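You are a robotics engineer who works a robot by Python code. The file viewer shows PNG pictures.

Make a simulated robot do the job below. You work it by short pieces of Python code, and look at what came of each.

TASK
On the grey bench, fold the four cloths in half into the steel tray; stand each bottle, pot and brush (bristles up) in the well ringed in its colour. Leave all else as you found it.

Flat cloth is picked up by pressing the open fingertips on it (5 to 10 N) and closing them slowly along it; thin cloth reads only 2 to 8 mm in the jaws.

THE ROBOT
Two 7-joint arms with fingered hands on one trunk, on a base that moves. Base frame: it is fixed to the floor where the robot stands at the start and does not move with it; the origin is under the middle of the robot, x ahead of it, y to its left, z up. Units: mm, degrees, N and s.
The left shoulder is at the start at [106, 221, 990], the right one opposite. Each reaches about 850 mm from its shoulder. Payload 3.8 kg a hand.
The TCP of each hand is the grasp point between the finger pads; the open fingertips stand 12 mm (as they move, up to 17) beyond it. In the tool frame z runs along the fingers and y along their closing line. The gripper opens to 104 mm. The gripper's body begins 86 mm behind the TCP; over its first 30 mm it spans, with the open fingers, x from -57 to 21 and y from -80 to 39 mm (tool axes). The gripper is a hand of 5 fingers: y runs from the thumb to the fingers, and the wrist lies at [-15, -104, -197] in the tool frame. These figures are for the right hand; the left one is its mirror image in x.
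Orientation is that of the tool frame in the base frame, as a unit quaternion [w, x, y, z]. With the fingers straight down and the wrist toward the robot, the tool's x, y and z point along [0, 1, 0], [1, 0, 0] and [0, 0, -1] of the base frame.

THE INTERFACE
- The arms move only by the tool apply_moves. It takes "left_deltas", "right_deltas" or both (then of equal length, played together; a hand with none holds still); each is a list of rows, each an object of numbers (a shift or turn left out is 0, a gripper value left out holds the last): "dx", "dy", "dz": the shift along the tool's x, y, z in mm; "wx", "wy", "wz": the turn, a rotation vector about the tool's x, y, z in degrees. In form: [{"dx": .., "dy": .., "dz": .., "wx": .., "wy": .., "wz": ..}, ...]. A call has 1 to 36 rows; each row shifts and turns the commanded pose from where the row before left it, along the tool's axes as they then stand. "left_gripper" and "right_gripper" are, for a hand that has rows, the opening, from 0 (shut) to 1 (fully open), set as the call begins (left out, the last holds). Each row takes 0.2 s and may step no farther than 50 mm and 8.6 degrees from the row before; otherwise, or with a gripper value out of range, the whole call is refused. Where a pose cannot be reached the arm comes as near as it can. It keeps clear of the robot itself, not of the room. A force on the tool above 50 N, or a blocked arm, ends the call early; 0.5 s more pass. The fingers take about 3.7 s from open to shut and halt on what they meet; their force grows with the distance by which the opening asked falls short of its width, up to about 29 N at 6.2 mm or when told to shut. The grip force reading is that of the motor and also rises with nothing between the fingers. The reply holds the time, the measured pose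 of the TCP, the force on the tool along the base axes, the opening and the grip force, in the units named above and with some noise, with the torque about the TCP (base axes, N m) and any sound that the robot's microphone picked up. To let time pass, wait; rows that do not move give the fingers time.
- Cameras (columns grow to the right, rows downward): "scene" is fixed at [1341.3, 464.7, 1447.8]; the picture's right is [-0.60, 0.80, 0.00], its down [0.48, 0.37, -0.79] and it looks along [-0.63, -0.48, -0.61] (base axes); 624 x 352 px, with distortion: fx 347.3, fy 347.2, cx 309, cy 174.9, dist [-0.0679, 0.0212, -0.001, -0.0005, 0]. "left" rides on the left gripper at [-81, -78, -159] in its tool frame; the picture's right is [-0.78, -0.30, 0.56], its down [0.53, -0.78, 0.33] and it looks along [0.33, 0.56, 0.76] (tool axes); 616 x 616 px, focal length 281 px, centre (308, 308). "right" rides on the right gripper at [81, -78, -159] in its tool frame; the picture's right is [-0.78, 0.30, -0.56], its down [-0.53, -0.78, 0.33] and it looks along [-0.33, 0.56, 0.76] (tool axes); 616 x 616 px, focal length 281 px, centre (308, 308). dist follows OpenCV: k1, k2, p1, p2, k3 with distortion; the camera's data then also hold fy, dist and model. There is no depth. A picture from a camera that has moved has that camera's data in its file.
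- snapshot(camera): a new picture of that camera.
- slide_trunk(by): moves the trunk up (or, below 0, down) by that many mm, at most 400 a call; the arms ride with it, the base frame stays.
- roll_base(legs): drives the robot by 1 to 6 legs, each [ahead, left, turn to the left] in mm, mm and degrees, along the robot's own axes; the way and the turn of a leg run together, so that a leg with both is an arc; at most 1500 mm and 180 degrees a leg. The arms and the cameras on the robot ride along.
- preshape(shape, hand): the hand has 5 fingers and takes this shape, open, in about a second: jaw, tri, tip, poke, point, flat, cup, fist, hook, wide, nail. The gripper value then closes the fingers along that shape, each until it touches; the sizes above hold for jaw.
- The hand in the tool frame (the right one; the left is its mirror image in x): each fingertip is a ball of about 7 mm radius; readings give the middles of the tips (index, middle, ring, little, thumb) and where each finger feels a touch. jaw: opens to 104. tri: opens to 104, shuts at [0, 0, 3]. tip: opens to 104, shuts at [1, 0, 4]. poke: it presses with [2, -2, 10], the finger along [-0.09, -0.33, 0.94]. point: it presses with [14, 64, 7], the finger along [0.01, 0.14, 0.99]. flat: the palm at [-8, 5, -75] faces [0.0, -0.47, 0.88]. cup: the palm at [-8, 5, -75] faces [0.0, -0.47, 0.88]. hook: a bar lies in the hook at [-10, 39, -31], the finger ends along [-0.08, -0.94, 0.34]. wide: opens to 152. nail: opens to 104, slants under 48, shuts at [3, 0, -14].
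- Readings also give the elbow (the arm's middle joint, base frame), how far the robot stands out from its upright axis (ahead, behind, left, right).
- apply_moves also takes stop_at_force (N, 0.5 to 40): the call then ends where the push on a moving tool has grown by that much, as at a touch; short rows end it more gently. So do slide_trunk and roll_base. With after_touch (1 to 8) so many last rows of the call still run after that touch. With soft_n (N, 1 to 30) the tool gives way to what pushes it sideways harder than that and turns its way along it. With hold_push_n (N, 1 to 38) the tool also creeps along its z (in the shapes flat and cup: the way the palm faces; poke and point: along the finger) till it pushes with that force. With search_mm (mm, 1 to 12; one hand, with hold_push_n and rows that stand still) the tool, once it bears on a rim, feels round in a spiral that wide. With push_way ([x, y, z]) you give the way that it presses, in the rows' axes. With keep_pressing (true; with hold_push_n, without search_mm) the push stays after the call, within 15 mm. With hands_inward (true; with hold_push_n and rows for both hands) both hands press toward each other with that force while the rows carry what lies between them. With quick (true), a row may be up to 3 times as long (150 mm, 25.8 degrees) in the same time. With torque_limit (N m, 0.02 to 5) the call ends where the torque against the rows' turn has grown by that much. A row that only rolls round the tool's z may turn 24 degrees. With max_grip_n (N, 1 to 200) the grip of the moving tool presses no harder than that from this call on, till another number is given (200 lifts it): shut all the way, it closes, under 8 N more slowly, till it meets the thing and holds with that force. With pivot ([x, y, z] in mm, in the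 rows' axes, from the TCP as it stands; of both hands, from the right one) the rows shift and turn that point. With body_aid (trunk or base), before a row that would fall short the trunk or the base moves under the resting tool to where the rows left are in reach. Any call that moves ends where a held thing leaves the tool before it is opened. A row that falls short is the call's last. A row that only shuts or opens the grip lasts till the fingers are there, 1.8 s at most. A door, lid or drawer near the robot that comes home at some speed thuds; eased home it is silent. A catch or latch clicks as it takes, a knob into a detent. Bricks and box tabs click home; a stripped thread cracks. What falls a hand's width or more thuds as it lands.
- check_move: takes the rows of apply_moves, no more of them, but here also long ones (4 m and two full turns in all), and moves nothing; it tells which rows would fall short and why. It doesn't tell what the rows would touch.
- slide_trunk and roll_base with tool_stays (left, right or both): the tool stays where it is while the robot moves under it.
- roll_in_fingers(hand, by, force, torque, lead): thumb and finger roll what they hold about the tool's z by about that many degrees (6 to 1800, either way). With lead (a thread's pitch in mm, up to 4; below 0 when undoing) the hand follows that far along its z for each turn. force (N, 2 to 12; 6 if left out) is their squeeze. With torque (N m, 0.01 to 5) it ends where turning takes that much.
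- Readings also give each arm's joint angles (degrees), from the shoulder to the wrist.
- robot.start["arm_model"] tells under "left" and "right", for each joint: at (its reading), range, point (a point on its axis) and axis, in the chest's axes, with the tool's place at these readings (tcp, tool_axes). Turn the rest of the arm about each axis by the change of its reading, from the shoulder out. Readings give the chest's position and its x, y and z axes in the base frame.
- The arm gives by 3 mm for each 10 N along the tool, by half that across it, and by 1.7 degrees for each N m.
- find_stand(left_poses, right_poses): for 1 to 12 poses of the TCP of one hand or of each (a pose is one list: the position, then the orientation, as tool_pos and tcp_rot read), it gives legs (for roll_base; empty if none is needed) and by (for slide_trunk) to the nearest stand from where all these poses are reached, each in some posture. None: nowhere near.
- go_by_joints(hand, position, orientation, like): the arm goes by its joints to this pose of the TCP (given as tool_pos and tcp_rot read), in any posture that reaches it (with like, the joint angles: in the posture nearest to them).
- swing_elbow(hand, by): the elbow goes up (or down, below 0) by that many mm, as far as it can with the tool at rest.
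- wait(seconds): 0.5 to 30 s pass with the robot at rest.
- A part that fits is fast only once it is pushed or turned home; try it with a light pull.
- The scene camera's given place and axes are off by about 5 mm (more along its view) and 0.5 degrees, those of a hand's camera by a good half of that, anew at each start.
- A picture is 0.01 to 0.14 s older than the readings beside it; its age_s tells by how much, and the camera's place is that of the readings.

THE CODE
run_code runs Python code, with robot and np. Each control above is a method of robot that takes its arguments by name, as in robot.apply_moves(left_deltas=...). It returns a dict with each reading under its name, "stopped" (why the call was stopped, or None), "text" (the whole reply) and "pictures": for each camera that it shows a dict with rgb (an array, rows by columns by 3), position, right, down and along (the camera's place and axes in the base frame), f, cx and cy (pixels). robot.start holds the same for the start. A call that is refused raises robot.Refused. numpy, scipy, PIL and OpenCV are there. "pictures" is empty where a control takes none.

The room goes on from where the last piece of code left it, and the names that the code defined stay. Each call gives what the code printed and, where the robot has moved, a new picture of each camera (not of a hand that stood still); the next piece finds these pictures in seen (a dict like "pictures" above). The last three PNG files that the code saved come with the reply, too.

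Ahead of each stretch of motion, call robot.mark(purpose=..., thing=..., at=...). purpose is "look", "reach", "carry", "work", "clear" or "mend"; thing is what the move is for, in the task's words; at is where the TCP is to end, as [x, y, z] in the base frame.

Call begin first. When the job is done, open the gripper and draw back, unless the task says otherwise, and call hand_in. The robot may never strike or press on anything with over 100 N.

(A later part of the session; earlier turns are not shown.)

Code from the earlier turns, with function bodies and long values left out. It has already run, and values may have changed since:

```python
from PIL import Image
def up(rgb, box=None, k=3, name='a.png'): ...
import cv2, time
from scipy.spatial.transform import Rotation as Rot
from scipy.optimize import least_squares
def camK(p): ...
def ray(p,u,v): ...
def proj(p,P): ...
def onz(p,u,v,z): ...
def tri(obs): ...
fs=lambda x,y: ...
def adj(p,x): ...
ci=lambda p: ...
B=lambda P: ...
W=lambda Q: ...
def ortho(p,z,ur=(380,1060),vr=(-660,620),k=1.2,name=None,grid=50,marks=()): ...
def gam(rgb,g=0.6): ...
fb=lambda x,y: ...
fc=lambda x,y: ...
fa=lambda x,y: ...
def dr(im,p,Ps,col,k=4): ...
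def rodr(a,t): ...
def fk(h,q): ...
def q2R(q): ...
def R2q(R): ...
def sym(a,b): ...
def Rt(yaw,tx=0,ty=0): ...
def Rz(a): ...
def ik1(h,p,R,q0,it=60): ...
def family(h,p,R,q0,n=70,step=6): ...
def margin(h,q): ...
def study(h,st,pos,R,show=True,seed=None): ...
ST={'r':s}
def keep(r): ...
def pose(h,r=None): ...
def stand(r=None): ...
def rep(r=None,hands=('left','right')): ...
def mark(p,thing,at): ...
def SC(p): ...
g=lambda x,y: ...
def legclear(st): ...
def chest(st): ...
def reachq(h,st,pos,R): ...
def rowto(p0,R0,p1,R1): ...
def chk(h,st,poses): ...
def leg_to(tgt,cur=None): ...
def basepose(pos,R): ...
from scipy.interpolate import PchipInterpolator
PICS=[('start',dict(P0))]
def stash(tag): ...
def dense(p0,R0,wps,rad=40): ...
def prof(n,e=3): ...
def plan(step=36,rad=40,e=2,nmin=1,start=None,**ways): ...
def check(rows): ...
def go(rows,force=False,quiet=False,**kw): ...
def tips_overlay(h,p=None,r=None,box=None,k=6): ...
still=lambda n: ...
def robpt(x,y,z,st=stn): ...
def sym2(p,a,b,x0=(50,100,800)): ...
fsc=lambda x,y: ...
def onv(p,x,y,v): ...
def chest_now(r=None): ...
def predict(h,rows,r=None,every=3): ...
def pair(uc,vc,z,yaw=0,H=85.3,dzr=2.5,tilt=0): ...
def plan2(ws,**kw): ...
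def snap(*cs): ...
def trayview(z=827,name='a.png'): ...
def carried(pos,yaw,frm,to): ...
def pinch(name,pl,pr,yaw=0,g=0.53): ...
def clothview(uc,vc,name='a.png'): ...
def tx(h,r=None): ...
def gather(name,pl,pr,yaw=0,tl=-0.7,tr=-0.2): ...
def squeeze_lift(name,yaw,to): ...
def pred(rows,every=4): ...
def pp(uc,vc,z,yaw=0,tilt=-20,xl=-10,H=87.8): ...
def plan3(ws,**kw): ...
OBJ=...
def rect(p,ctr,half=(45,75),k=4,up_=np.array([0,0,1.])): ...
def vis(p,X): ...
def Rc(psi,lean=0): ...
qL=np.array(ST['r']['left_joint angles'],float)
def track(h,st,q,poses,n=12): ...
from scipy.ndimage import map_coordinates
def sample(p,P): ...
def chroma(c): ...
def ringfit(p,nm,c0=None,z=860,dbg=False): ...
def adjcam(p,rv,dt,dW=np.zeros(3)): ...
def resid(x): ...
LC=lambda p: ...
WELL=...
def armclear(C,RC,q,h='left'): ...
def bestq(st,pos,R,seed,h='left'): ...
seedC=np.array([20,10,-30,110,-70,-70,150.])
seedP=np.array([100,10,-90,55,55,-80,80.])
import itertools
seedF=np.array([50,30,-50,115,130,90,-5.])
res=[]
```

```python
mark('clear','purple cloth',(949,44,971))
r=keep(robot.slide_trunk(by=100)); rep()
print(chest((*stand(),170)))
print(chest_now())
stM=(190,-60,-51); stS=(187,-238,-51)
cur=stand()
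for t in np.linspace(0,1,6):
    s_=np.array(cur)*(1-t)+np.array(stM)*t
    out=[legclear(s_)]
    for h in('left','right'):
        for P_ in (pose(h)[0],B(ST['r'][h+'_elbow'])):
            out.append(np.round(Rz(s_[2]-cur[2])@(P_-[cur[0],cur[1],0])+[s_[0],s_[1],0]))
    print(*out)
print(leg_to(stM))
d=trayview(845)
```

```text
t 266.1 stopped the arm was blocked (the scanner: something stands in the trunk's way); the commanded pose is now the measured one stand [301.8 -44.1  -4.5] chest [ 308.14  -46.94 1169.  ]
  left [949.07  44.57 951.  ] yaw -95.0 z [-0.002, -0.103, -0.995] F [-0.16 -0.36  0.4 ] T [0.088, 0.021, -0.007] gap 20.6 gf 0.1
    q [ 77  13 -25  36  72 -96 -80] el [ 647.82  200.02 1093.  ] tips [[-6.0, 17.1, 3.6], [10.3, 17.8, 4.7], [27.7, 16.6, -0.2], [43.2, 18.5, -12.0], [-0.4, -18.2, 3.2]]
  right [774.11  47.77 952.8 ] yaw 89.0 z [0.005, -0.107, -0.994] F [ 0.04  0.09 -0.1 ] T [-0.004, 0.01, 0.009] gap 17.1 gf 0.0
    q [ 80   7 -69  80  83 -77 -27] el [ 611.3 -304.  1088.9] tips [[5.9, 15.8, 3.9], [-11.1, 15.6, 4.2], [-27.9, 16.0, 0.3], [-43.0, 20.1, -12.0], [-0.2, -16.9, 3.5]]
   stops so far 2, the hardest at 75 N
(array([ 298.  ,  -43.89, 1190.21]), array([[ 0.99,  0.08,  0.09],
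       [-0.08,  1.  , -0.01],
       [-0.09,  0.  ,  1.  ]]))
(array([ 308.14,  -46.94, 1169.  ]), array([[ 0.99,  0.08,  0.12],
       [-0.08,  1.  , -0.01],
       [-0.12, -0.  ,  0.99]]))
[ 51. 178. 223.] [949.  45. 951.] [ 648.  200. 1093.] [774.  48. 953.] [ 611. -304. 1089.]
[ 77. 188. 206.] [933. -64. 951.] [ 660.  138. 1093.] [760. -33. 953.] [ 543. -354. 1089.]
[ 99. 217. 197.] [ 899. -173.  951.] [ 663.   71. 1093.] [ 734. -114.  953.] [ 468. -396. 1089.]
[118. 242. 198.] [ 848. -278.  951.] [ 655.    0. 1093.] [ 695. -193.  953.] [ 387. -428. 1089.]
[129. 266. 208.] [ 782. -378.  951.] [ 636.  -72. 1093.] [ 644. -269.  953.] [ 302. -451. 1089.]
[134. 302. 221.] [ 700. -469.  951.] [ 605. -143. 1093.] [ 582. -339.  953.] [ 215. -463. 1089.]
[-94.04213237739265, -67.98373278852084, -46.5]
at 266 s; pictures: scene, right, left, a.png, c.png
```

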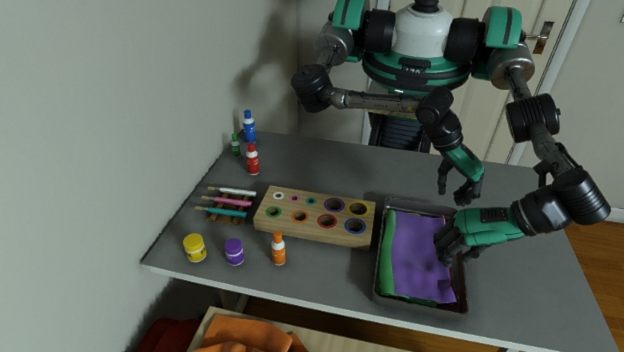

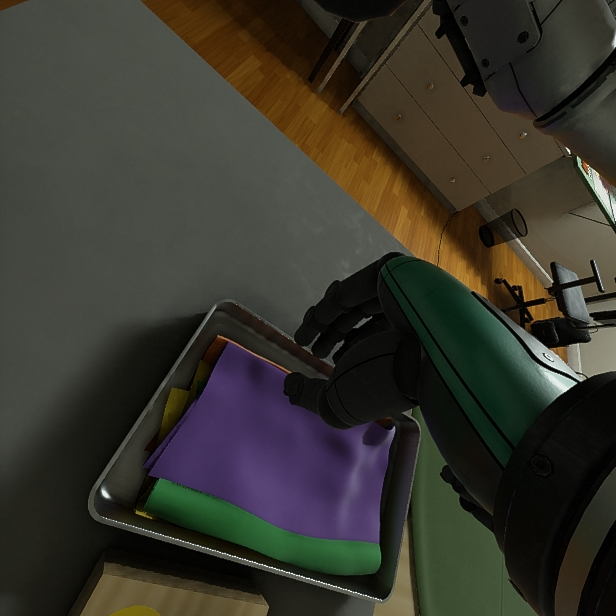

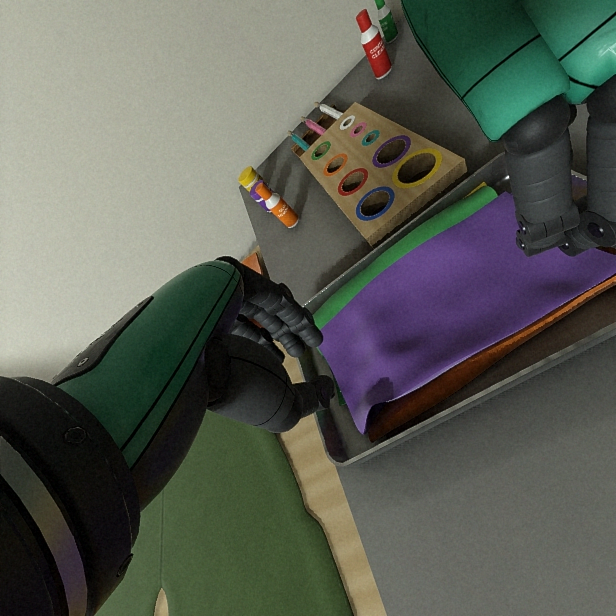

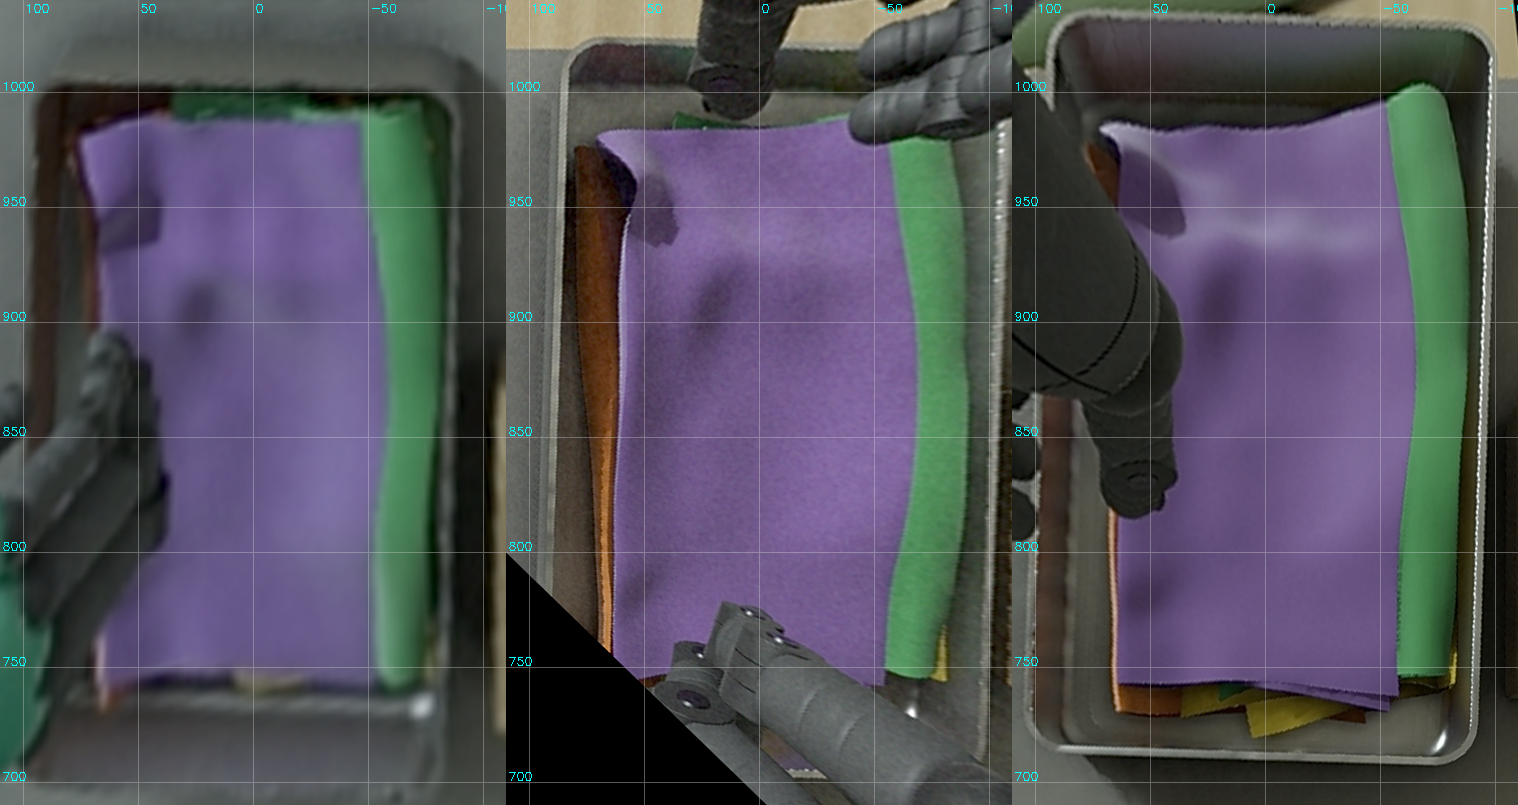

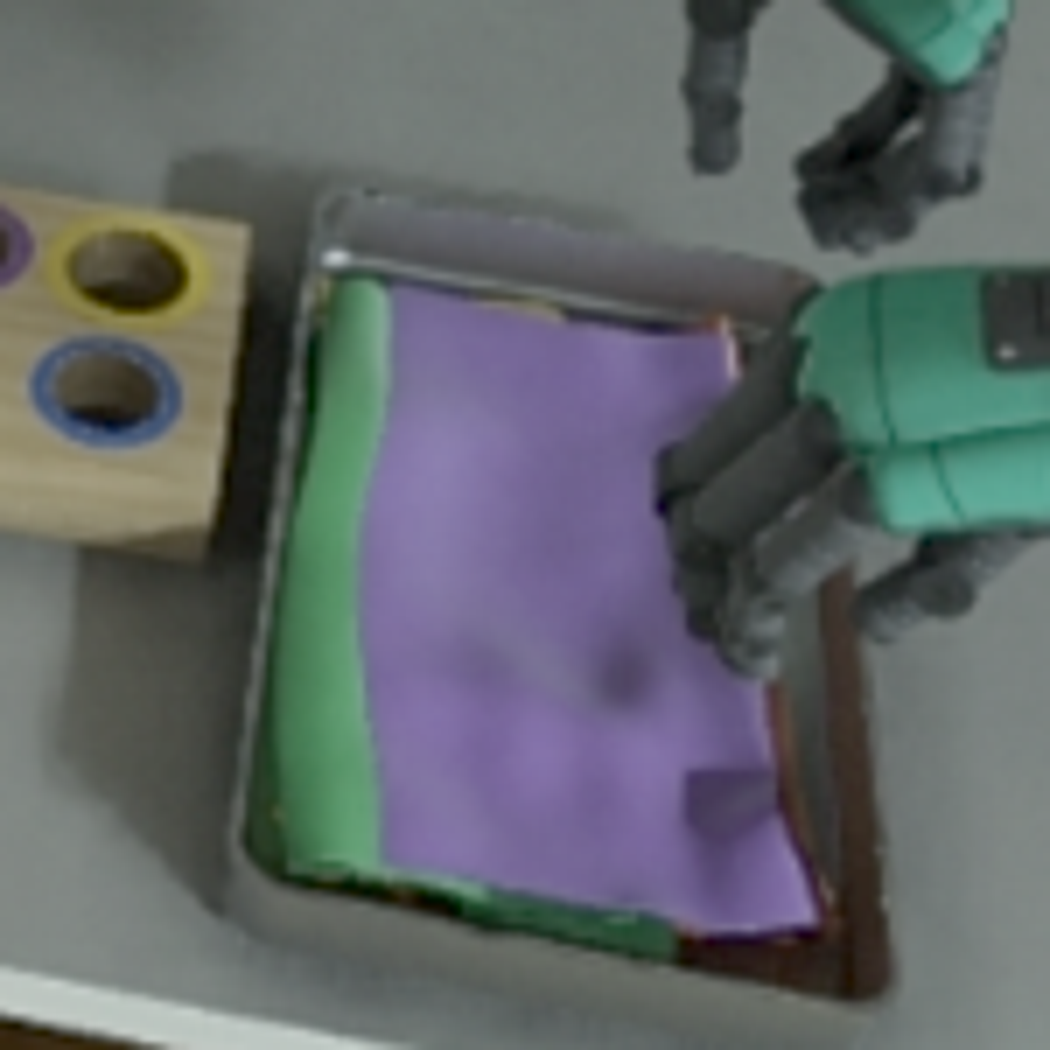

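```python
mark('reach','purple pot',(949,44,951))
r=keep(robot.roll_base(legs=[leg_to(stM)],tool_stays='left')); rep()
print(r['stands out'],r['trunk travel left (down, up)'])
```

```text
t 273.1 stopped None stand [189.3 -61.8 -50.9] chest [ 194.51  -64.61 1168.7 ]
  left [948.3   48.21 951.2 ] yaw -95.1 z [-0.004, -0.104, -0.995] F [-0.39 -0.37  0.2 ] T [0.085, 0.063, -0.013] gap 20.6 gf 0.0
    q [  33   68   16   44   88 -101  -84] el [ 647.2   162.04 1086.1 ] tips [[-6.0, 17.1, 3.6], [10.3, 17.8, 4.7], [27.7, 16.6, -0.2], [43.2, 18.5, -12.0], [-0.4, -18.2, 3.2]]
  right [ 584.78 -335.94  954.  ] yaw 42.7 z [-0.073, -0.071, -0.995] F [-0.05  0.13 -0.1 ] T [-0.013, -0.003, 0.02] gap 17.1 gf 0.0
    q [ 80   8 -69  80  83 -77 -27] el [ 217.08 -461.55 1087.8 ] tips [[5.9, 15.8, 3.9], [-11.1, 15.6, 4.2], [-27.9, 16.0, 0.3], [-43.0, 20.1, -12.0], [-0.2, -16.9, 3.5]]
   stops so far 2, the hardest at 75 N
[530.0, 370.0, 820.0, 300.0] [-241.0, 215.0]
at 273 s; pictures: scene, right, left
```

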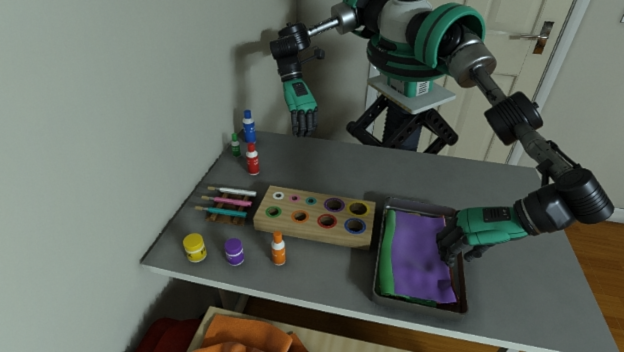

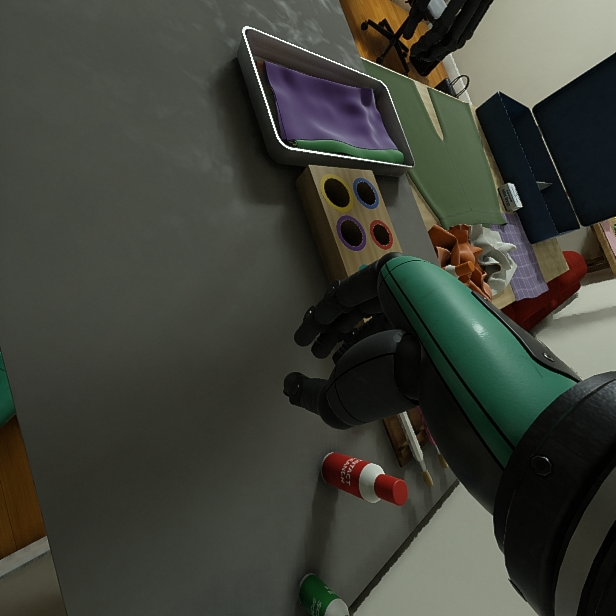

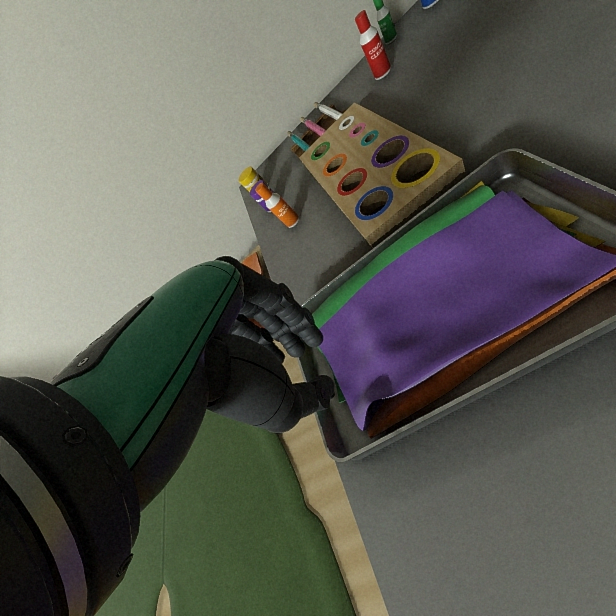

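```python
from scipy.interpolate import CubicSpline
HANDPTS={'right':np.array([[0,0,11],[-58,40,-20],[24,40,-30],[0,-70,-80],[-58,40,-110],[-58,-80,-110],[104,-90,-175],[0,55,-45],[-15,-104,-197]],float)}
HANDPTS['left']=HANDPTS['right']*[-1,1,1]
def jpath(h,Q,n,C=None,RC=None):
    if C is None: C,RC=chest_now()
    Q=np.array(Q,float); s_=np.r_[0,np.cumsum(np.linalg.norm(np.diff(Q,axis=0),axis=1))]; cs=PchipInterpolator(s_/s_[-1],Q)
    out=[]
    for t in prof(n,2):
        q=cs(t); p_,R_,P,A=fk(h,q); out.append((C+RC@p_,RC@R_,C+RC@P[3],q))
    return out
q0=np.array(ST['r']['right_joint angles'],float)
J=jpath('right',[q0,[42,18,-45,118,68,-80,-22],[-10,20,-20,122,35,-78,-10],[-48,16,-2,100,5,-62,0]],28)
p0,R0=pose('right'); print(J[0][0]-p0)
for k,(p_,R_,el,q) in enumerate(J):
    Hp=p_+HANDPTS['right']@R_.T
    db=min(np.hypot(max(418-x[0],0),max(x[2]-821,803-x[2],0)) for x in Hp); dbl=min(np.hypot(np.hypot(x[0]-493,x[1]+541),max(x[2]-938,0)) for x in Hp)
    if k%2==0: print(k,p_.round(),'el',el.round(),'bench',round(db),'blue',round(dbl),'minv',round(min(Hp[:,1].min(),el[1]-70)))
ps=[(p0,R0)]+[(a,b) for a,b,_,_ in J[1:]]
rr=[rowto(*a,*b) for a,b in zip(ps[:-1],ps[1:])]
print(max(np.linalg.norm([w['dx'],w['dy'],w['dz']]) for w in rr),max(np.linalg.norm([w['wx'],w['wy'],w['wz']]) for w in rr))
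print(check({'right_deltas':rr})); _=predict('right',rr,every=4)
```

```text
[-0.52  0.35  0.08]
0 [ 584. -336.  954.] el [ 217. -461. 1088.] bench 122 blue 195 minv -531
2 [ 570. -314.  956.] el [ 206. -463. 1070.] bench 124 blue 199 minv -533
4 [ 539. -282.  961.] el [ 182. -460. 1034.] bench 129 blue 208 minv -530
6 [ 511. -264.  963.] el [ 155. -452.  999.] bench 131 blue 212 minv -522
8 [ 491. -260.  957.] el [ 127. -436.  966.] bench 125 blue 206 minv -506
10 [ 478. -270.  935.] el [  99. -412.  937.] bench 103 blue 186 minv -482
12 [ 462. -286.  896.] el [  67. -381.  911.] bench 65 blue 170 minv -451
14 [ 435. -301.  845.] el [  30. -343.  892.] bench 14 blue 169 minv -413
16 [ 394. -311.  788.] el [  -8. -303.  884.] bench 4 blue 154 minv -409
18 [ 340. -316.  733.] el [ -44. -264.  887.] bench 31 blue 169 minv -409
20 [ 277. -314.  681.] el [ -75. -228.  897.] bench 109 blue 213 minv -414
22 [ 198. -303.  624.] el [-102. -194.  915.] bench 192 blue 284 minv -409
24 [  99. -276.  569.] el [-124. -161.  937.] bench 242 blue 382 minv -387
26 [ -18. -231.  532.] el [-142. -132.  964.] bench 324 blue 503 minv -345
28 [ -80. -202.  524.] el [-149. -118.  979.] bench 371 blue 565 minv -317
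67.01360508125255 6.822384845793797
right hand would fall short: row 23, 24, 25, 26, 27, 28 (row 23: the arm would meet the robot's body; short by 49.0 mm and 6.0 degrees; another posture of the arm reaches the last pose; with body_aid the robot looks for a place from which the rows are in reach)
right 0 [ 579.46 -328.04  954.5 ] [ 79   8 -69  82  84 -76 -27] el [ 213. -463. 1085.] wr [ 527. -399. 1160.]
right 4 [ 524.63 -270.86  962.64] [ 72  18 -66 104  85 -71 -24] el [ 162. -480. 1052.] wr [ 456. -370. 1151.]
right 8 [ 483.7  -263.49  948.65] [ 63  29 -64 117  81 -62 -18] el [  97. -487. 1024.] wr [ 391. -374. 1120.]
right 12 [ 450.09 -293.53  872.06] [ 51  40 -65 120  73 -53  -5] el [  28. -477. 1001.] wr [ 345. -397. 1040.]
right 16 [ 368.34 -314.27  759.85] [ 38  51 -68 122  57 -49  16] el [ -44. -455.  994.] wr [ 277. -395.  947.]
right 20 [ 239.71 -310.02  652.97] [ 24  59 -72 120  40 -49  35] el [ -99. -430. 1001.] wr [ 195. -373.  863.]
right 24 [  42.11 -255.81  547.79] [  8  62 -78 108  27 -49  53] el [-136. -395. 1001.] wr [  75. -317.  760.]
right 27 [ -80.44 -201.62  524.26] [  0  61 -82 100  21 -49  60] el [-151. -373.  999.] wr [  -4. -268.  724.]
at 273 s; pictures: scene
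```

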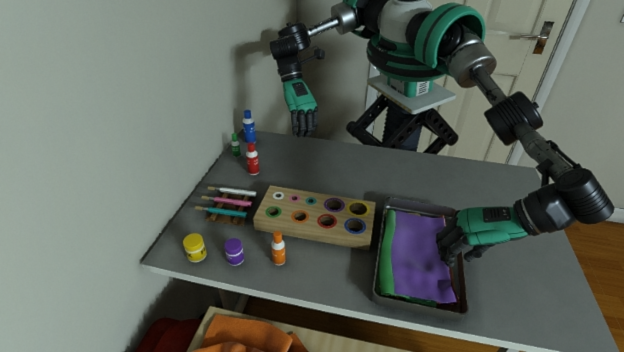

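```python
C,RC=chest_now(); cur=np.array(stand())
def armpts(h,q,C,RC):
    p_,R_,P,A=fk(h,q); p_=C+RC@p_; R_=RC@R_; el=C+RC@P[3]; wr=C+RC@P[5]
    pts=np.vstack([p_+HANDPTS[h]@R_.T,el,wr,el+(wr-el)*0.33,el+(wr-el)*0.66]); rad=np.r_[np.zeros(8),50,72,50,32,32]
    return pts,rad,p_,R_
def clear_env(pts,rad):
    db=np.min(np.hypot(np.maximum(418-pts[:,0],0),np.maximum(np.maximum(pts[:,2]-821,760-pts[:,2]),0))-rad)
    dbl=np.min(np.hypot(np.maximum(np.hypot(pts[:,0]-493,pts[:,1]+541)-18,0),np.maximum(pts[:,2]-938,0))-rad)
    return db,dbl,np.min(pts[:,1]+600-rad)
def clear_body(pts,rad):
    c=(pts-[cur[0],cur[1],0])@Rz(cur[2])
    dx=np.maximum(np.maximum(c[:,0]-150,-200-c[:,0]),0); dy=np.maximum(abs(c[:,1])-225,0); dz=np.maximum(c[:,2]-800,0)
    return min(np.min(np.sqrt(dx**2+dy**2+dz**2)-rad),np.min(c[:,2]-rad)-380)
rng=np.random.default_rng(0); best=[]
for _ in range(1500):
    qt=np.array([rng.uniform(-62,-10),rng.uniform(10,40),rng.uniform(-20,60),rng.uniform(50,135),rng.uniform(-30,110),rng.uniform(-90,-20),rng.uniform(-60,60)])
    pts,rad,p_,R_=armpts('right',qt,C,RC); fin=clear_env(pts+[0,-178,0],rad)[2]
    if fin<35 or clear_body(pts,rad)<30: continue
    m=[];dev=0
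    for t in np.linspace(0.15,0.9,9):
        pts,rad,pp_,_=armpts('right',q0+(qt-q0)*t,C,RC); m.append((*clear_env(pts,rad),clear_body(pts,rad)))
        dd_=(p_-p0)/np.linalg.norm(p_-p0); dev=max(dev,np.linalg.norm(np.cross(pp_-p0,dd_)))
    m=np.min(m,0); best.append((min(m.min(),fin),qt.round(),m.round(),round(fin),p_.round(),round(dev)))
best.sort(key=lambda t:-t[0])
for t in best[:8]: print(t)
```

```text
(np.float64(17.129138855477578), array([-28.,  16., -17., 134.,  84., -81.,  42.]), array([ 36., 126.,  86.,  17.]), 49, array([ 312., -133.,  924.]), 63)
(np.float64(0.0), array([-55.,  32.,   2.,  66.,  91., -50.,  -2.]), array([ 0.,  4., 63.,  0.]), 126, array([-188., -112.,  546.]), 202)
(np.float64(0.0), array([-52.,  23.,  10.,  60.,  30., -46., -15.]), array([ 0.,  4., 59.,  0.]), 158, array([-370.,  -81.,  545.]), 310)
(np.float64(0.0), array([-60.,  27.,  14., 106.,  44., -61., -18.]), array([ 0., 44., 89.,  0.]), 37, array([-125., -232.,  587.]), 168)
(np.float64(0.0), array([-61.,  14.,  45.,  78.,  48., -86.,   6.]), array([ 0., 20., 33.,  0.]), 89, array([-315., -116.,  673.]), 256)
(np.float64(0.0), array([-61.,  16.,  16.,  95., -12., -58.,  34.]), array([ 0., 41., 94.,  0.]), 82, array([-304., -231.,  582.]), 266)
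(np.float64(0.0), array([-47.,  34.,  -5.,  82.,  62., -26.,  38.]), array([ 0., 25., 76.,  0.]), 67, array([ -57., -261.,  486.]), 167)
(np.float64(0.0), array([-62.,  12.,  34.,  69.,  63., -75., -12.]), array([ 0., 15., 55.,  0.]), 175, array([-269.,  -35.,  634.]), 251)
at 273 s; pictures: none, as the robot has not moved
```

```python
def clear_body(pts,rad):
    c=(pts-[cur[0],cur[1],0])@Rz(cur[2])
    def box(lo,hi): return np.linalg.norm(np.maximum(np.maximum(np.array(lo)-c,c-np.array(hi)),0),axis=1)-rad
    ring=np.hypot(np.maximum(np.hypot(c[:,0]-5,c[:,1])-170,0),np.maximum(abs(c[:,2]-1065)-40,0))-rad
    return min(box((-200,-125,780),(95,125,940)).min(),box((-100,-225,400),(160,225,790)).min(),ring.min())
Lp=[]
stF=(187,-238,-51,150); CF,RF=chest(stF)
for p_,R_,sd_ in [((493,-541,927),Rt(-70),qL),((520,-500,1000),Rt(-70),qL),((580,-553,893),Rt(-50),qL),((772,-357,917),Rc(-30),seedF),((772,-270,917),Rc(-18),seedF)]:
    q=bestq(stF,p_,R_,sd_)[1]; pts,rad,_,_=armpts('left',q,CF,RF); Lp.append((pts,rad)); print(np.round(q),pts[9].round())
LP=np.vstack([a for a,b in Lp]); LR=np.concatenate([b for a,b in Lp])
def score(qt):
    pts,rad,p_,R_=armpts('right',qt,C,RC); fin=clear_env(pts+[0,-178,0],rad)
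    dl=np.min(np.linalg.norm((pts+[0,-178,0])[:,None]-LP[None],axis=2)-rad[:,None]-LR[None])
    m=[]
    for t in np.linspace(0.15,1,8):
        pt,rd,_,_=armpts('right',q0+(qt-q0)*t,C,RC); m.append((*clear_env(pt,rd),clear_body(pt,rd)))
    m=np.min(m,0); return min(m.min(),min(fin),dl*0.6,margin('right',qt)*5),m.round(),np.round(fin),round(dl),p_.round()
qb=np.array([-28.,16,-17,134,84,-81,42]); sb=score(qb)
for it in range(900):
    qt=qb+rng.normal(size=7)*np.array([4,3,6,4,10,6,12])*rng.choice([0.3,1.0]); s_=score(qt)
    if s_[0]>sb[0]: qb,sb=qt,s_
print(qb.round(),sb); pts,rad,p_,R_=armpts('right',qb,C,RC); print(R_.round(2).T,pts.round())
```

```text
[ 51.  38. -53. 130.  35. -91.  49.] [ 626. -175. 1000.]
[ 62.  49. -48. 136.  53. -93.  50.] [ 660. -146. 1059.]
[ 51.  40. -53. 119.  28. -90.  59.] [ 630. -164. 1003.]
[  4.  44. -32. 117. 125.  99.   3.] [545. -22. 943.]
[-15.  -8.   7. 122.  90.  60.  -9.] [305. -92. 885.]
[-22.  27. -26. 133.  99. -59.  28.] (52.951131848973034, array([ 54., 115.,  79.,  53.]), array([ 84., 181.,  58.]), 107, array([ 340., -141.,  961.]))
[[ 0.25 -0.33  0.91]
 [ 0.95 -0.07 -0.29]
 [ 0.16  0.94  0.29]] [[ 342. -131.  964.]
 [ 360. -144.  890.]
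 [ 380. -180.  962.]
 [ 260. -211.  958.]
 [ 346. -229.  864.]
 [ 231. -220.  899.]
 [ 252. -333. 1031.]
 [ 385. -188.  931.]
 [ 205. -314.  920.]
 [-114. -230.  919.]
 [ 205. -314.  920.]
 [  -9. -258.  919.]
 [  96. -286.  920.]]
at 273 s; pictures: none, as the robot has not moved
```

```python
pos,ori=basepose(p_,R_)
mark('clear','purple cloth',p_)
try:
    r=keep(robot.go_by_joints(hand='right',position=pos,orientation=ori,like=[float(t) for t in qb])); rep()
except robot.Refused as e: print('refused',e)
print(ST['r']['stands out'])
pts,rad,_,_=armpts('right',np.array(ST['r']['right_joint angles']),*chest_now()); print(clear_env(pts+[0,-176,0],rad))
```

```text
refused it found no way there; nothing moved
[530.0, 370.0, 820.0, 300.0]
(np.float64(122.14248593870707), np.float64(77.03701248153472), np.float64(-109.32318988200461))
at 273 s; pictures: scene
```

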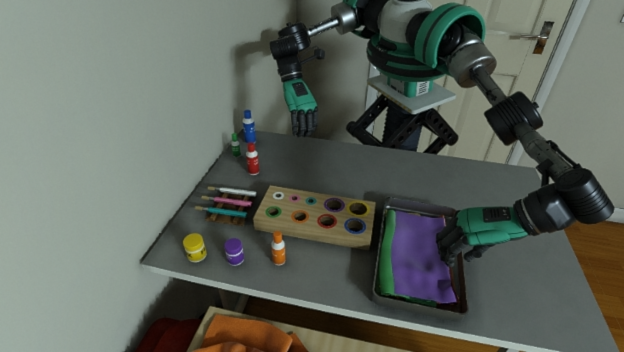

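```python
for t in np.linspace(0,1,6):
    _,_,a,b_=armpts('right',q0+(qb-q0)*t,C,RC); print(a.round(),end=' ')
print()
J=jpath('right',[q0,qb],20); ps=[(p0,R0)]+[(a,b) for a,b,_,_ in J[1:]]
rr=[rowto(*a,*b) for a,b in zip(ps[:-1],ps[1:])]
print(check({'right_deltas':rr})); _=predict('right',rr,every=4)
print(check({'right_deltas':[rowto(p0,R0,p_,R_)]}))
```

```text
[ 584. -336.  954.] [ 539. -253.  914.] [ 489. -196.  908.] [ 438. -164.  919.] [ 388. -149.  937.] [ 340. -141.  961.] 
every row is in reach
right 0 [ 580.43 -327.13  948.42] [ 78   8 -68  81  84 -76 -26] el [ 213. -461. 1081.] wr [ 530. -403. 1153.]
right 4 [ 533.23 -245.51  912.21] [ 62  14 -65  92  92 -68 -15] el [ 165. -454. 1009.] wr [ 483. -397. 1069.]
right 8 [ 477.68 -187.11  909.84] [ 45  23 -62 104 101 -58  -4] el [  92. -434.  954.] wr [ 415. -384.  996.]
right 12 [ 421.63 -157.54  924.68] [ 29  33 -58 116 110 -48   6] el [   7. -407.  931.] wr [ 333. -362.  945.]
right 16 [ 366.41 -144.82  946.9 ] [ 12  45 -54 127 120 -38  12] el [ -79. -382.  944.] wr [ 246. -332.  921.]
right 19 [ 340.19 -141.2   960.63] [  3  52 -52 133 126 -33  14] el [-117. -373.  964.] wr [ 205. -314.  920.]
every row is in reach
at 273 s; pictures: scene
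```

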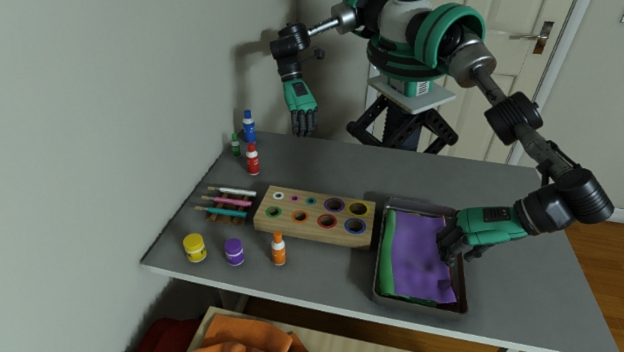

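```python
def score2(qt):
    s_=score(qt); zs=[armpts('right',q0+(qt-q0)*t,C,RC)[2][2] for t in np.linspace(0,1,7)]
    sink=min(zs[0],zs[-1])-min(zs)
    return (s_[0]-max(sink-22,0)*2,)+s_[1:]+(round(sink),)
sb=score2(qb); qb2=qb.copy()
for it in range(900):
    qt=qb2+rng.normal(size=7)*np.array([4,3,6,4,10,6,12])*rng.choice([0.3,1.0]); s_=score2(qt)
    if s_[0]>sb[0]: qb2,sb=qt,s_
print(qb2.round(),sb); pts,rad,p_,R_=armpts('right',qb2,C,RC); print(R_.round(2).T,pts[8:10].round())
if sb[0]>40:
    pos,ori=basepose(p_,R_)
    mark('clear','purple cloth',p_)
    try:
        r=keep(robot.go_by_joints(hand='right',position=pos,orientation=ori,like=[float(t) for t in qb2])); rep()
    except robot.Refused as e: print('refused',e)
    print(ST['r']['stands out'])
    pts,rad,_,_=armpts('right',np.array(ST['r']['right_joint angles']),*chest_now()); print(clear_env(pts+[0,-176,0],rad))
```

```text
[-31.  29. -19. 133. 140. -39. -20.] (np.float64(54.096560138412585), array([ 86., 104.,  81.,  54.]), array([113., 124.,  54.]), 90, array([ 351., -248., 1004.]), 22)
[[-0.3  -0.34  0.89]
 [ 0.79 -0.62  0.03]
 [ 0.54  0.71  0.46]] [[ 167. -318.  897.]
 [-141. -209.  940.]]
refused it found no way there; nothing moved
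[530.0, 370.0, 820.0, 300.0]
(np.float64(122.14248593870707), np.float64(77.03701248153472), np.float64(-109.32318988200461))
at 273 s; pictures: scene
```

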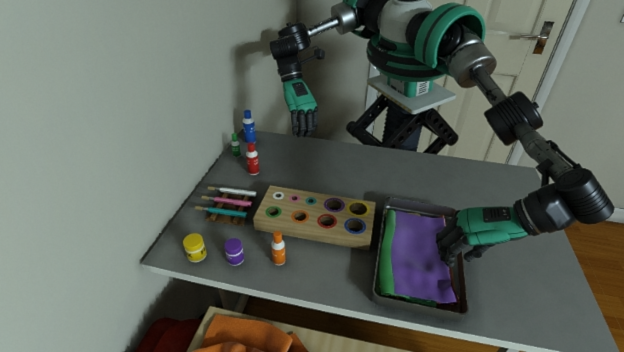

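```python
print(basepose(*pose('right')),ST['r']['right_tool_pos'],ST['r']['right_tcp_rot'])
def trackto(pt,Rt_,n=10):
    q=q0.copy(); out=[]; rv=Rot.from_matrix(R0.T@Rt_).as_rotvec()
    for t in np.linspace(0,1,n+1)[1:]:
        q,ok=ik1('right',RC.T@(p0*(1-t)+pt*t-C),RC.T@R0@Rot.from_rotvec(rv*t).as_matrix(),q,12)
        if not ok: return None
        out.append(q)
    return out
def score3(x):
    Rt_=R0@Rot.from_rotvec(np.radians(x[3:])).as_matrix(); Q=trackto(x[:3],Rt_)
    if Q is None: return (-999,)
    pts,rad,_,_=armpts('right',Q[-1],C,RC); fin=clear_env(pts+[0,-178,0],rad)
    dl=np.min(np.linalg.norm((pts+[0,-178,0])[:,None]-LP[None],axis=2)-rad[:,None]-LR[None])
    m=np.min([(*clear_env(*armpts('right',q,C,RC)[:2]),clear_body(*armpts('right',q,C,RC)[:2]),margin('right',q)*6) for q in Q],0)
    return min(m.min(),min(fin),dl*0.6),m.round(),np.round(fin),round(dl),Q[-1].round(),pts[9].round()
xb=np.r_[p_,np.degrees(Rot.from_matrix(R0.T@R_).as_rotvec())]; sb=score3(xb); print(sb)
t0=time.time(); it=0
while time.time()-t0<45:
    x=xb+rng.normal(size=6)*np.array([25,25,25,10,10,10])*rng.choice([0.3,1.0,2.0]); s_=score3(x); it+=1
    if s_[0]>sb[0]: xb,sb=x,s_
print(it,xb.round(),sb); Rk=R0@Rot.from_rotvec(np.radians(xb[3:])).as_matrix(); print(Rk.T.round(2))
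rows=plan(step=40,right=[(xb[:3],Rk)]); print(len(rows['right_deltas']),check(rows)); _=pred(rows)
```

```text
([671.1, -66.69999999999999, 954.0], [-0.00899540452213394, 0.19989787826964317, 0.9785001141299033, -0.04997446956741079]) [671.1, -66.7, 954.0] [-0.009, 0.2, 0.979, -0.05]
(np.float64(50.68186447656211), array([108., 108.,  51.,  54.,  67.]), array([113., 124.,  54.]), 90, array([-28.,  34., -22., 133., 148., -36., -27.]), array([-148., -235.,  945.]))
3491 [ 369. -195.  986.  -64.  112.   41.] (np.float64(56.307219260624706), array([73., 95., 57., 57., 89.]), array([ 74., 127.,  61.]), 94, array([-15.,  39., -36., 129., 140., -35.,  -6.]), array([-125., -289.,  933.]))
[[-0.05 -0.5   0.87]
 [ 0.93 -0.34 -0.14]
 [ 0.36  0.8   0.48]]
19 every row is in reach
right 0 [ 580.55 -333.18  954.62] [ 79   8 -68  80  85 -77 -26] el [ 213. -463. 1084.] wr [ 529. -409. 1159.]
right 4 [ 534.   -302.83  961.5 ] [ 67  17 -60  89  97 -74 -14] el [ 160. -472. 1034.] wr [ 478. -453. 1118.]
right 8 [ 483.21 -269.73  968.99] [ 49  27 -52 101 110 -63  -3] el [  81. -457.  976.] wr [ 403. -465. 1044.]
right 12 [ 432.43 -236.62  976.49] [ 25  36 -45 115 122 -49   2] el [ -14. -408.  935.] wr [ 314. -426.  963.]
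right 16 [ 381.64 -203.52  983.98] [ -6  40 -38 127 137 -36  -4] el [-105. -319.  928.] wr [ 223. -338.  902.]
right 18 [ 368.94 -195.24  985.86] [-15  39 -36 129 140 -35  -6] el [-125. -289.  933.] wr [ 201. -310.  892.]
at 273 s; pictures: scene
```

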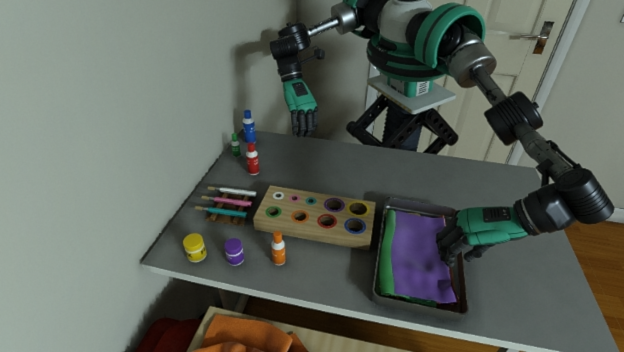

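```python
mark('clear','purple cloth',xb[:3])
r=go(rows)
pts,rad,_,_=armpts('right',np.array(ST['r']['right_joint angles']),*chest_now()); ce=clear_env(pts+[0,-176,0],rad); print(ce,r['stands out'])
if min(ce)>35 and not r['stopped']:
    mark('reach','purple pot',(946,-128,951))
    r=keep(robot.roll_base(legs=[leg_to((187,-236,-51))])); rep(); print(r['stands out'],legclear(np.array(stand())))
```

```text
t 277.3 stopped None stand [189.3 -61.8 -50.9] chest [ 194.21  -65.03 1168.8 ]
  right [ 368.91 -196.16  986.7 ] yaw -20.1 z [0.366, 0.798, 0.479] F [2.26 1.62 0.2 ] T [0.091, 0.158, -0.055] gap 17.1 gf 0.0
    q [-15  39 -36 130 140 -34  -6] el [-126.43 -290.83  934.1 ] tips [[5.9, 15.8, 3.9], [-11.1, 15.6, 4.2], [-27.9, 16.0, 0.3], [-43.0, 20.1, -12.0], [-0.2, -16.9, 3.5]]
   right joints allow a turn about the tool's z of [180.0, -80.0]
   stops so far 2, the hardest at 75 N
(np.float64(75.93761572683187), np.float64(128.82174360171328), np.float64(61.957736922033064)) [450.0, 370.0, 820.0, 460.0]
t 279.3 stopped None stand [ 189.  -239.1  -50.9] chest [ 193.94 -241.52 1168.8 ]
  left [ 947.65 -127.9   951.3 ] yaw -95.1 z [-0.004, -0.102, -0.995] F [-0.26 -0.32  0.4 ] T [0.091, 0.043, -0.005] gap 20.6 gf 0.1
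    q [  33   68   16   44   88 -101  -84] el [ 647.69  -12.5  1086.1 ] tips [[-6.0, 17.1, 3.6], [10.3, 17.8, 4.7], [27.7, 16.6, -0.2], [43.2, 18.5, -12.0], [-0.4, -18.2, 3.2]]
  right [ 368.56 -372.08  986.1 ] yaw -20.0 z [0.364, 0.798, 0.481] F [2.18 1.43 0.5 ] T [0.064, 0.111, -0.02] gap 17.1 gf 0.1
    q [-15  39 -36 129 140 -35  -6] el [-125.84 -465.41  932.9 ] tips [[5.9, 15.8, 3.9], [-11.1, 15.6, 4.2], [-27.9, 16.0, 0.3], [-43.0, 20.1, -12.0], [-0.2, -16.9, 3.5]]
   stops so far 2, the hardest at 75 N
[450.0, 350.0, 820.0, 460.0] [256. 163.  42.]
at 279 s; pictures: scene, right, left
```

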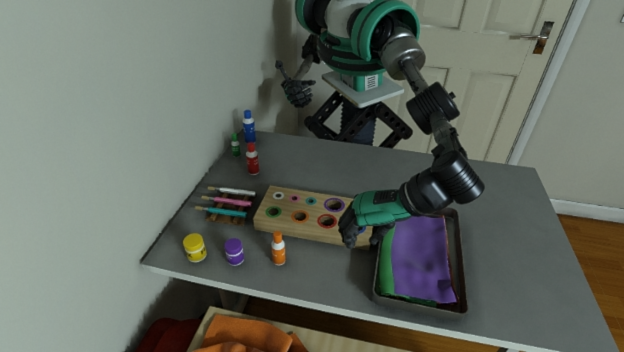

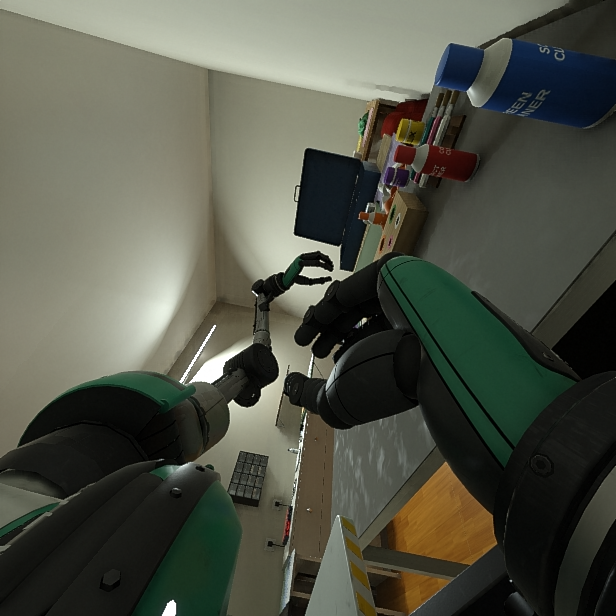

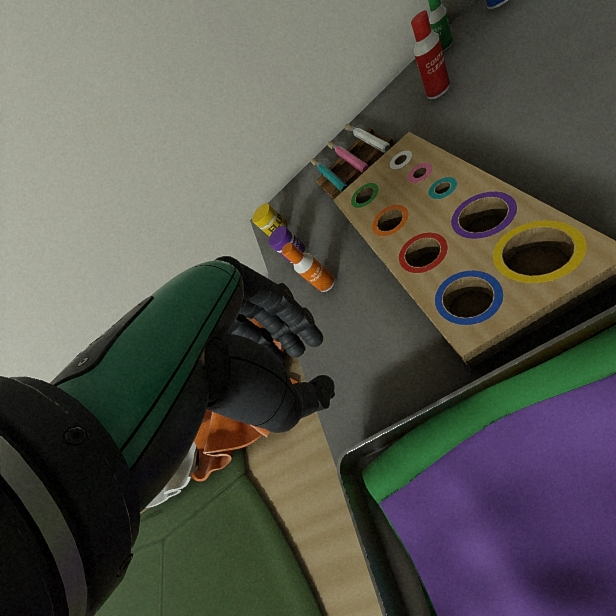

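```python
from scipy.ndimage import gaussian_filter
ZT=821.0; ZB=859.7
# body radius, body top, cap radius, cap bottom, height (from the bottom)
SH={'red':(15.8,69,9.4,80,102),'blue':(17.6,82,10.6,95,117),'green':(11.7,50,6.9,61,83),'orange':(13.9,59,8.2,70,92),'purple':(18.0,36,18.2,40,54),'yellow':(20.3,36,20.5,40,54)}
def outline(Cc,c,sh,ax=np.array([0,0,1.]),parts='bcte'):
    """points on the outline and a second point outward of each, for a turned body with its bottom centre at c"""
    rb,hb,rc,hc,H=sh; c=np.array(c,float); w=Cc-c; w=w-ax*(w@ax); D=np.linalg.norm(w); e1=w/D; e2=np.cross(ax,e1); P=[];Q=[];T=[]
    def side(r,z0,z1,n,tag):
        a=np.arccos(r/D)
        for sg in(1,-1):
            nv=e1*np.cos(a)+sg*e2*np.sin(a)
            for z in np.linspace(z0,z1,n): P.append(c+ax*z+nv*r); Q.append(c+ax*z+nv*(r+1)); T.append(tag)
    def arc(r,z,a0,a1,n,tag):
        for a in np.radians(np.linspace(a0,a1,n)):
            nv=e1*np.cos(a)+e2*np.sin(a); P.append(c+ax*z+nv*r); Q.append(c+ax*z+nv*(r+1)); T.append(tag)
    if 'b' in parts: side(rb,4,hb-3,10,'b')
    if 'c' in parts: side(rc,hc+2,H-2,5,'c')
    if 't' in parts: arc(rc-0.3,H-0.3,105,255,13,'t')
    if 'e' in parts: arc(rb-0.3,1.0,-65,65,13,'e')
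    return np.array(P),np.array(Q),T
def edgeres(p,P,Q,w=3.5):
    """px from each model point to the strongest colour edge along its normal"""
    a=proj(p,W(P)); n=proj(p,W(Q))-a; n/=np.linalg.norm(n,axis=1)[:,None]
    ts=np.arange(-w-1,w+1.01,0.25); G=a[:,None]+n[:,None]*ts[None,:,None]
    im=p.setdefault('_sm',gaussian_filter(np.sqrt(p['rgb'].astype(float)/255)*255,(0.6,0.6,0)))
    col=np.stack([map_coordinates(im[...,k],[G[...,1],G[...,0]],order=1,mode='nearest') for k in range(3)],-1)
    g=np.linalg.norm(col[:,6:]-col[:,:-6],axis=-1); tt=ts[3:-3]; j=np.argmax(g*(1-0.3*(tt/w)**2),axis=1)
    off=np.array([(g[i,max(k-2,0):k+3]**4*tt[max(k-2,0):k+3]).sum()/max((g[i,max(k-2,0):k+3]**4).sum(),1e-9) for i,k in enumerate(j)])
    inside=col[:,0]; ok=(g.max(1)>10)&(a.min(1)>4)&(a.max(1)<np.array(p['rgb'].shape[:2]).max()-5)
    return a+n*off[:,None],n,ok
def cylfit(ps,nm,c0,parts='bcte',freez=False,sh=None,ax=np.array([0,0,1.]),ws=(7,4,2.5)):
    sh=sh or SH[nm]; c=np.array(c0,float)
    for w in ws:
        E=[edgeres(p,*outline(B(p['position']),c,sh,ax,parts)[:2],w) for p in ps]
        def rs(x):
            cc=c+[x[0],x[1],x[2] if freez else 0]; out=[]
            for p,(e,n,ok) in zip(ps,E):
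                P,_,_=outline(B(p['position']),cc,sh,ax,parts); out+=list((((proj(p,W(P))-e)*n).sum(1))[ok])
            return np.r_[out,x[2]*0.05]
        f=least_squares(rs,[0,0,0.],loss='cauchy',f_scale=0.6,diff_step=None,x_scale=1.0); c=c+[f.x[0],f.x[1],f.x[2] if freez else 0]
    return c,round(float(np.median(abs(f.fun))),2),round(float((abs(f.fun)<0.8).mean()),2)
def showfit(p,items,k=6,pad=14,rings=(),size=None):
    pts=[proj(p,W(outline(B(p['position']),c,sh,*rest)[0])) for c,sh,*rest in items]
    for c,rad in rings:
        a=np.linspace(0,2*np.pi,36); pts.append(proj(p,W(np.c_[c[0]+rad*np.cos(a),c[1]+rad*np.sin(a),np.full(36,ZB)])))
    A=np.vstack(pts); ctr=(A.min(0)+A.max(0))/2; hw=int((A.max(0)-A.min(0)).max()/2+pad); size=size or 760; k=size/(2*hw)
    x0,y0=ctr-hw; M=np.array([[k,0,-x0*k],[0,k,-y0*k]])
    im=cv2.warpAffine(gam(p['rgb'],0.6),M,(size,size),flags=cv2.INTER_CUBIC)
    for u_,v_ in A: cv2.circle(im,(int(round((u_-x0)*k)),int(round((v_-y0)*k))),2,(255,0,255),-1)
    return im
d=snap(); pL=LC(d['left'])
print({nm:(np.round(f[0]-WELL[nm],1).tolist(),round(f[2],2)) for nm in WELL for f in [ringfit(pL,nm)] if f})
POSN={}
use={'purple':[6,46,62],'yellow':[6,46,62,3],'orange':[46,53,62,-1],'red':[2,3,42,-1],'green':[2,3,42],'blue':[2,42,63]}
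ims=[]
for nm in SH:
    ps=[LC(PICS[i][1]['left']) for i in use[nm]]
    c,m,g=cylfit(ps,nm,(OBJ[nm][0]-1,OBJ[nm][1]-3,ZT),freez=True,ws=(4,3,2)); POSN[nm]=c; print(nm,c,m,g)
    ims.append(showfit(ps[0],[(c,SH[nm])],size=500))
Image.fromarray(np.vstack([np.hstack(ims[:3]),np.hstack(ims[3:])])).save('a.png')
```

```text
{'white': ([2.2, 0.5], 1.0), 'pink': ([2.5, 0.7], 1.0), 'teal': ([2.5, 0.5], 1.0), 'purple': ([2.4, 0.6], 1.0), 'yellow': ([2.3, 0.5], 1.0), 'green': ([2.2, 0.6], 1.0), 'orange': ([2.1, 0.7], 1.0), 'red': ([2.1, 0.8], 1.0), 'blue': ([2.0, 0.6], 1.0)}
red [ 647.81 -476.39  819.76] 0.65 0.6
blue [ 489.65 -542.5   820.38] 0.44 0.66
green [ 578.16 -565.62  816.61] 0.69 0.55
orange [ 945.72 -308.74  819.13] 0.74 0.51
purple [ 964.63 -403.87  816.95] 0.58 0.6
yellow [ 975.39 -493.02  819.24] 0.32 0.72
at 279 s; pictures: a.png
```

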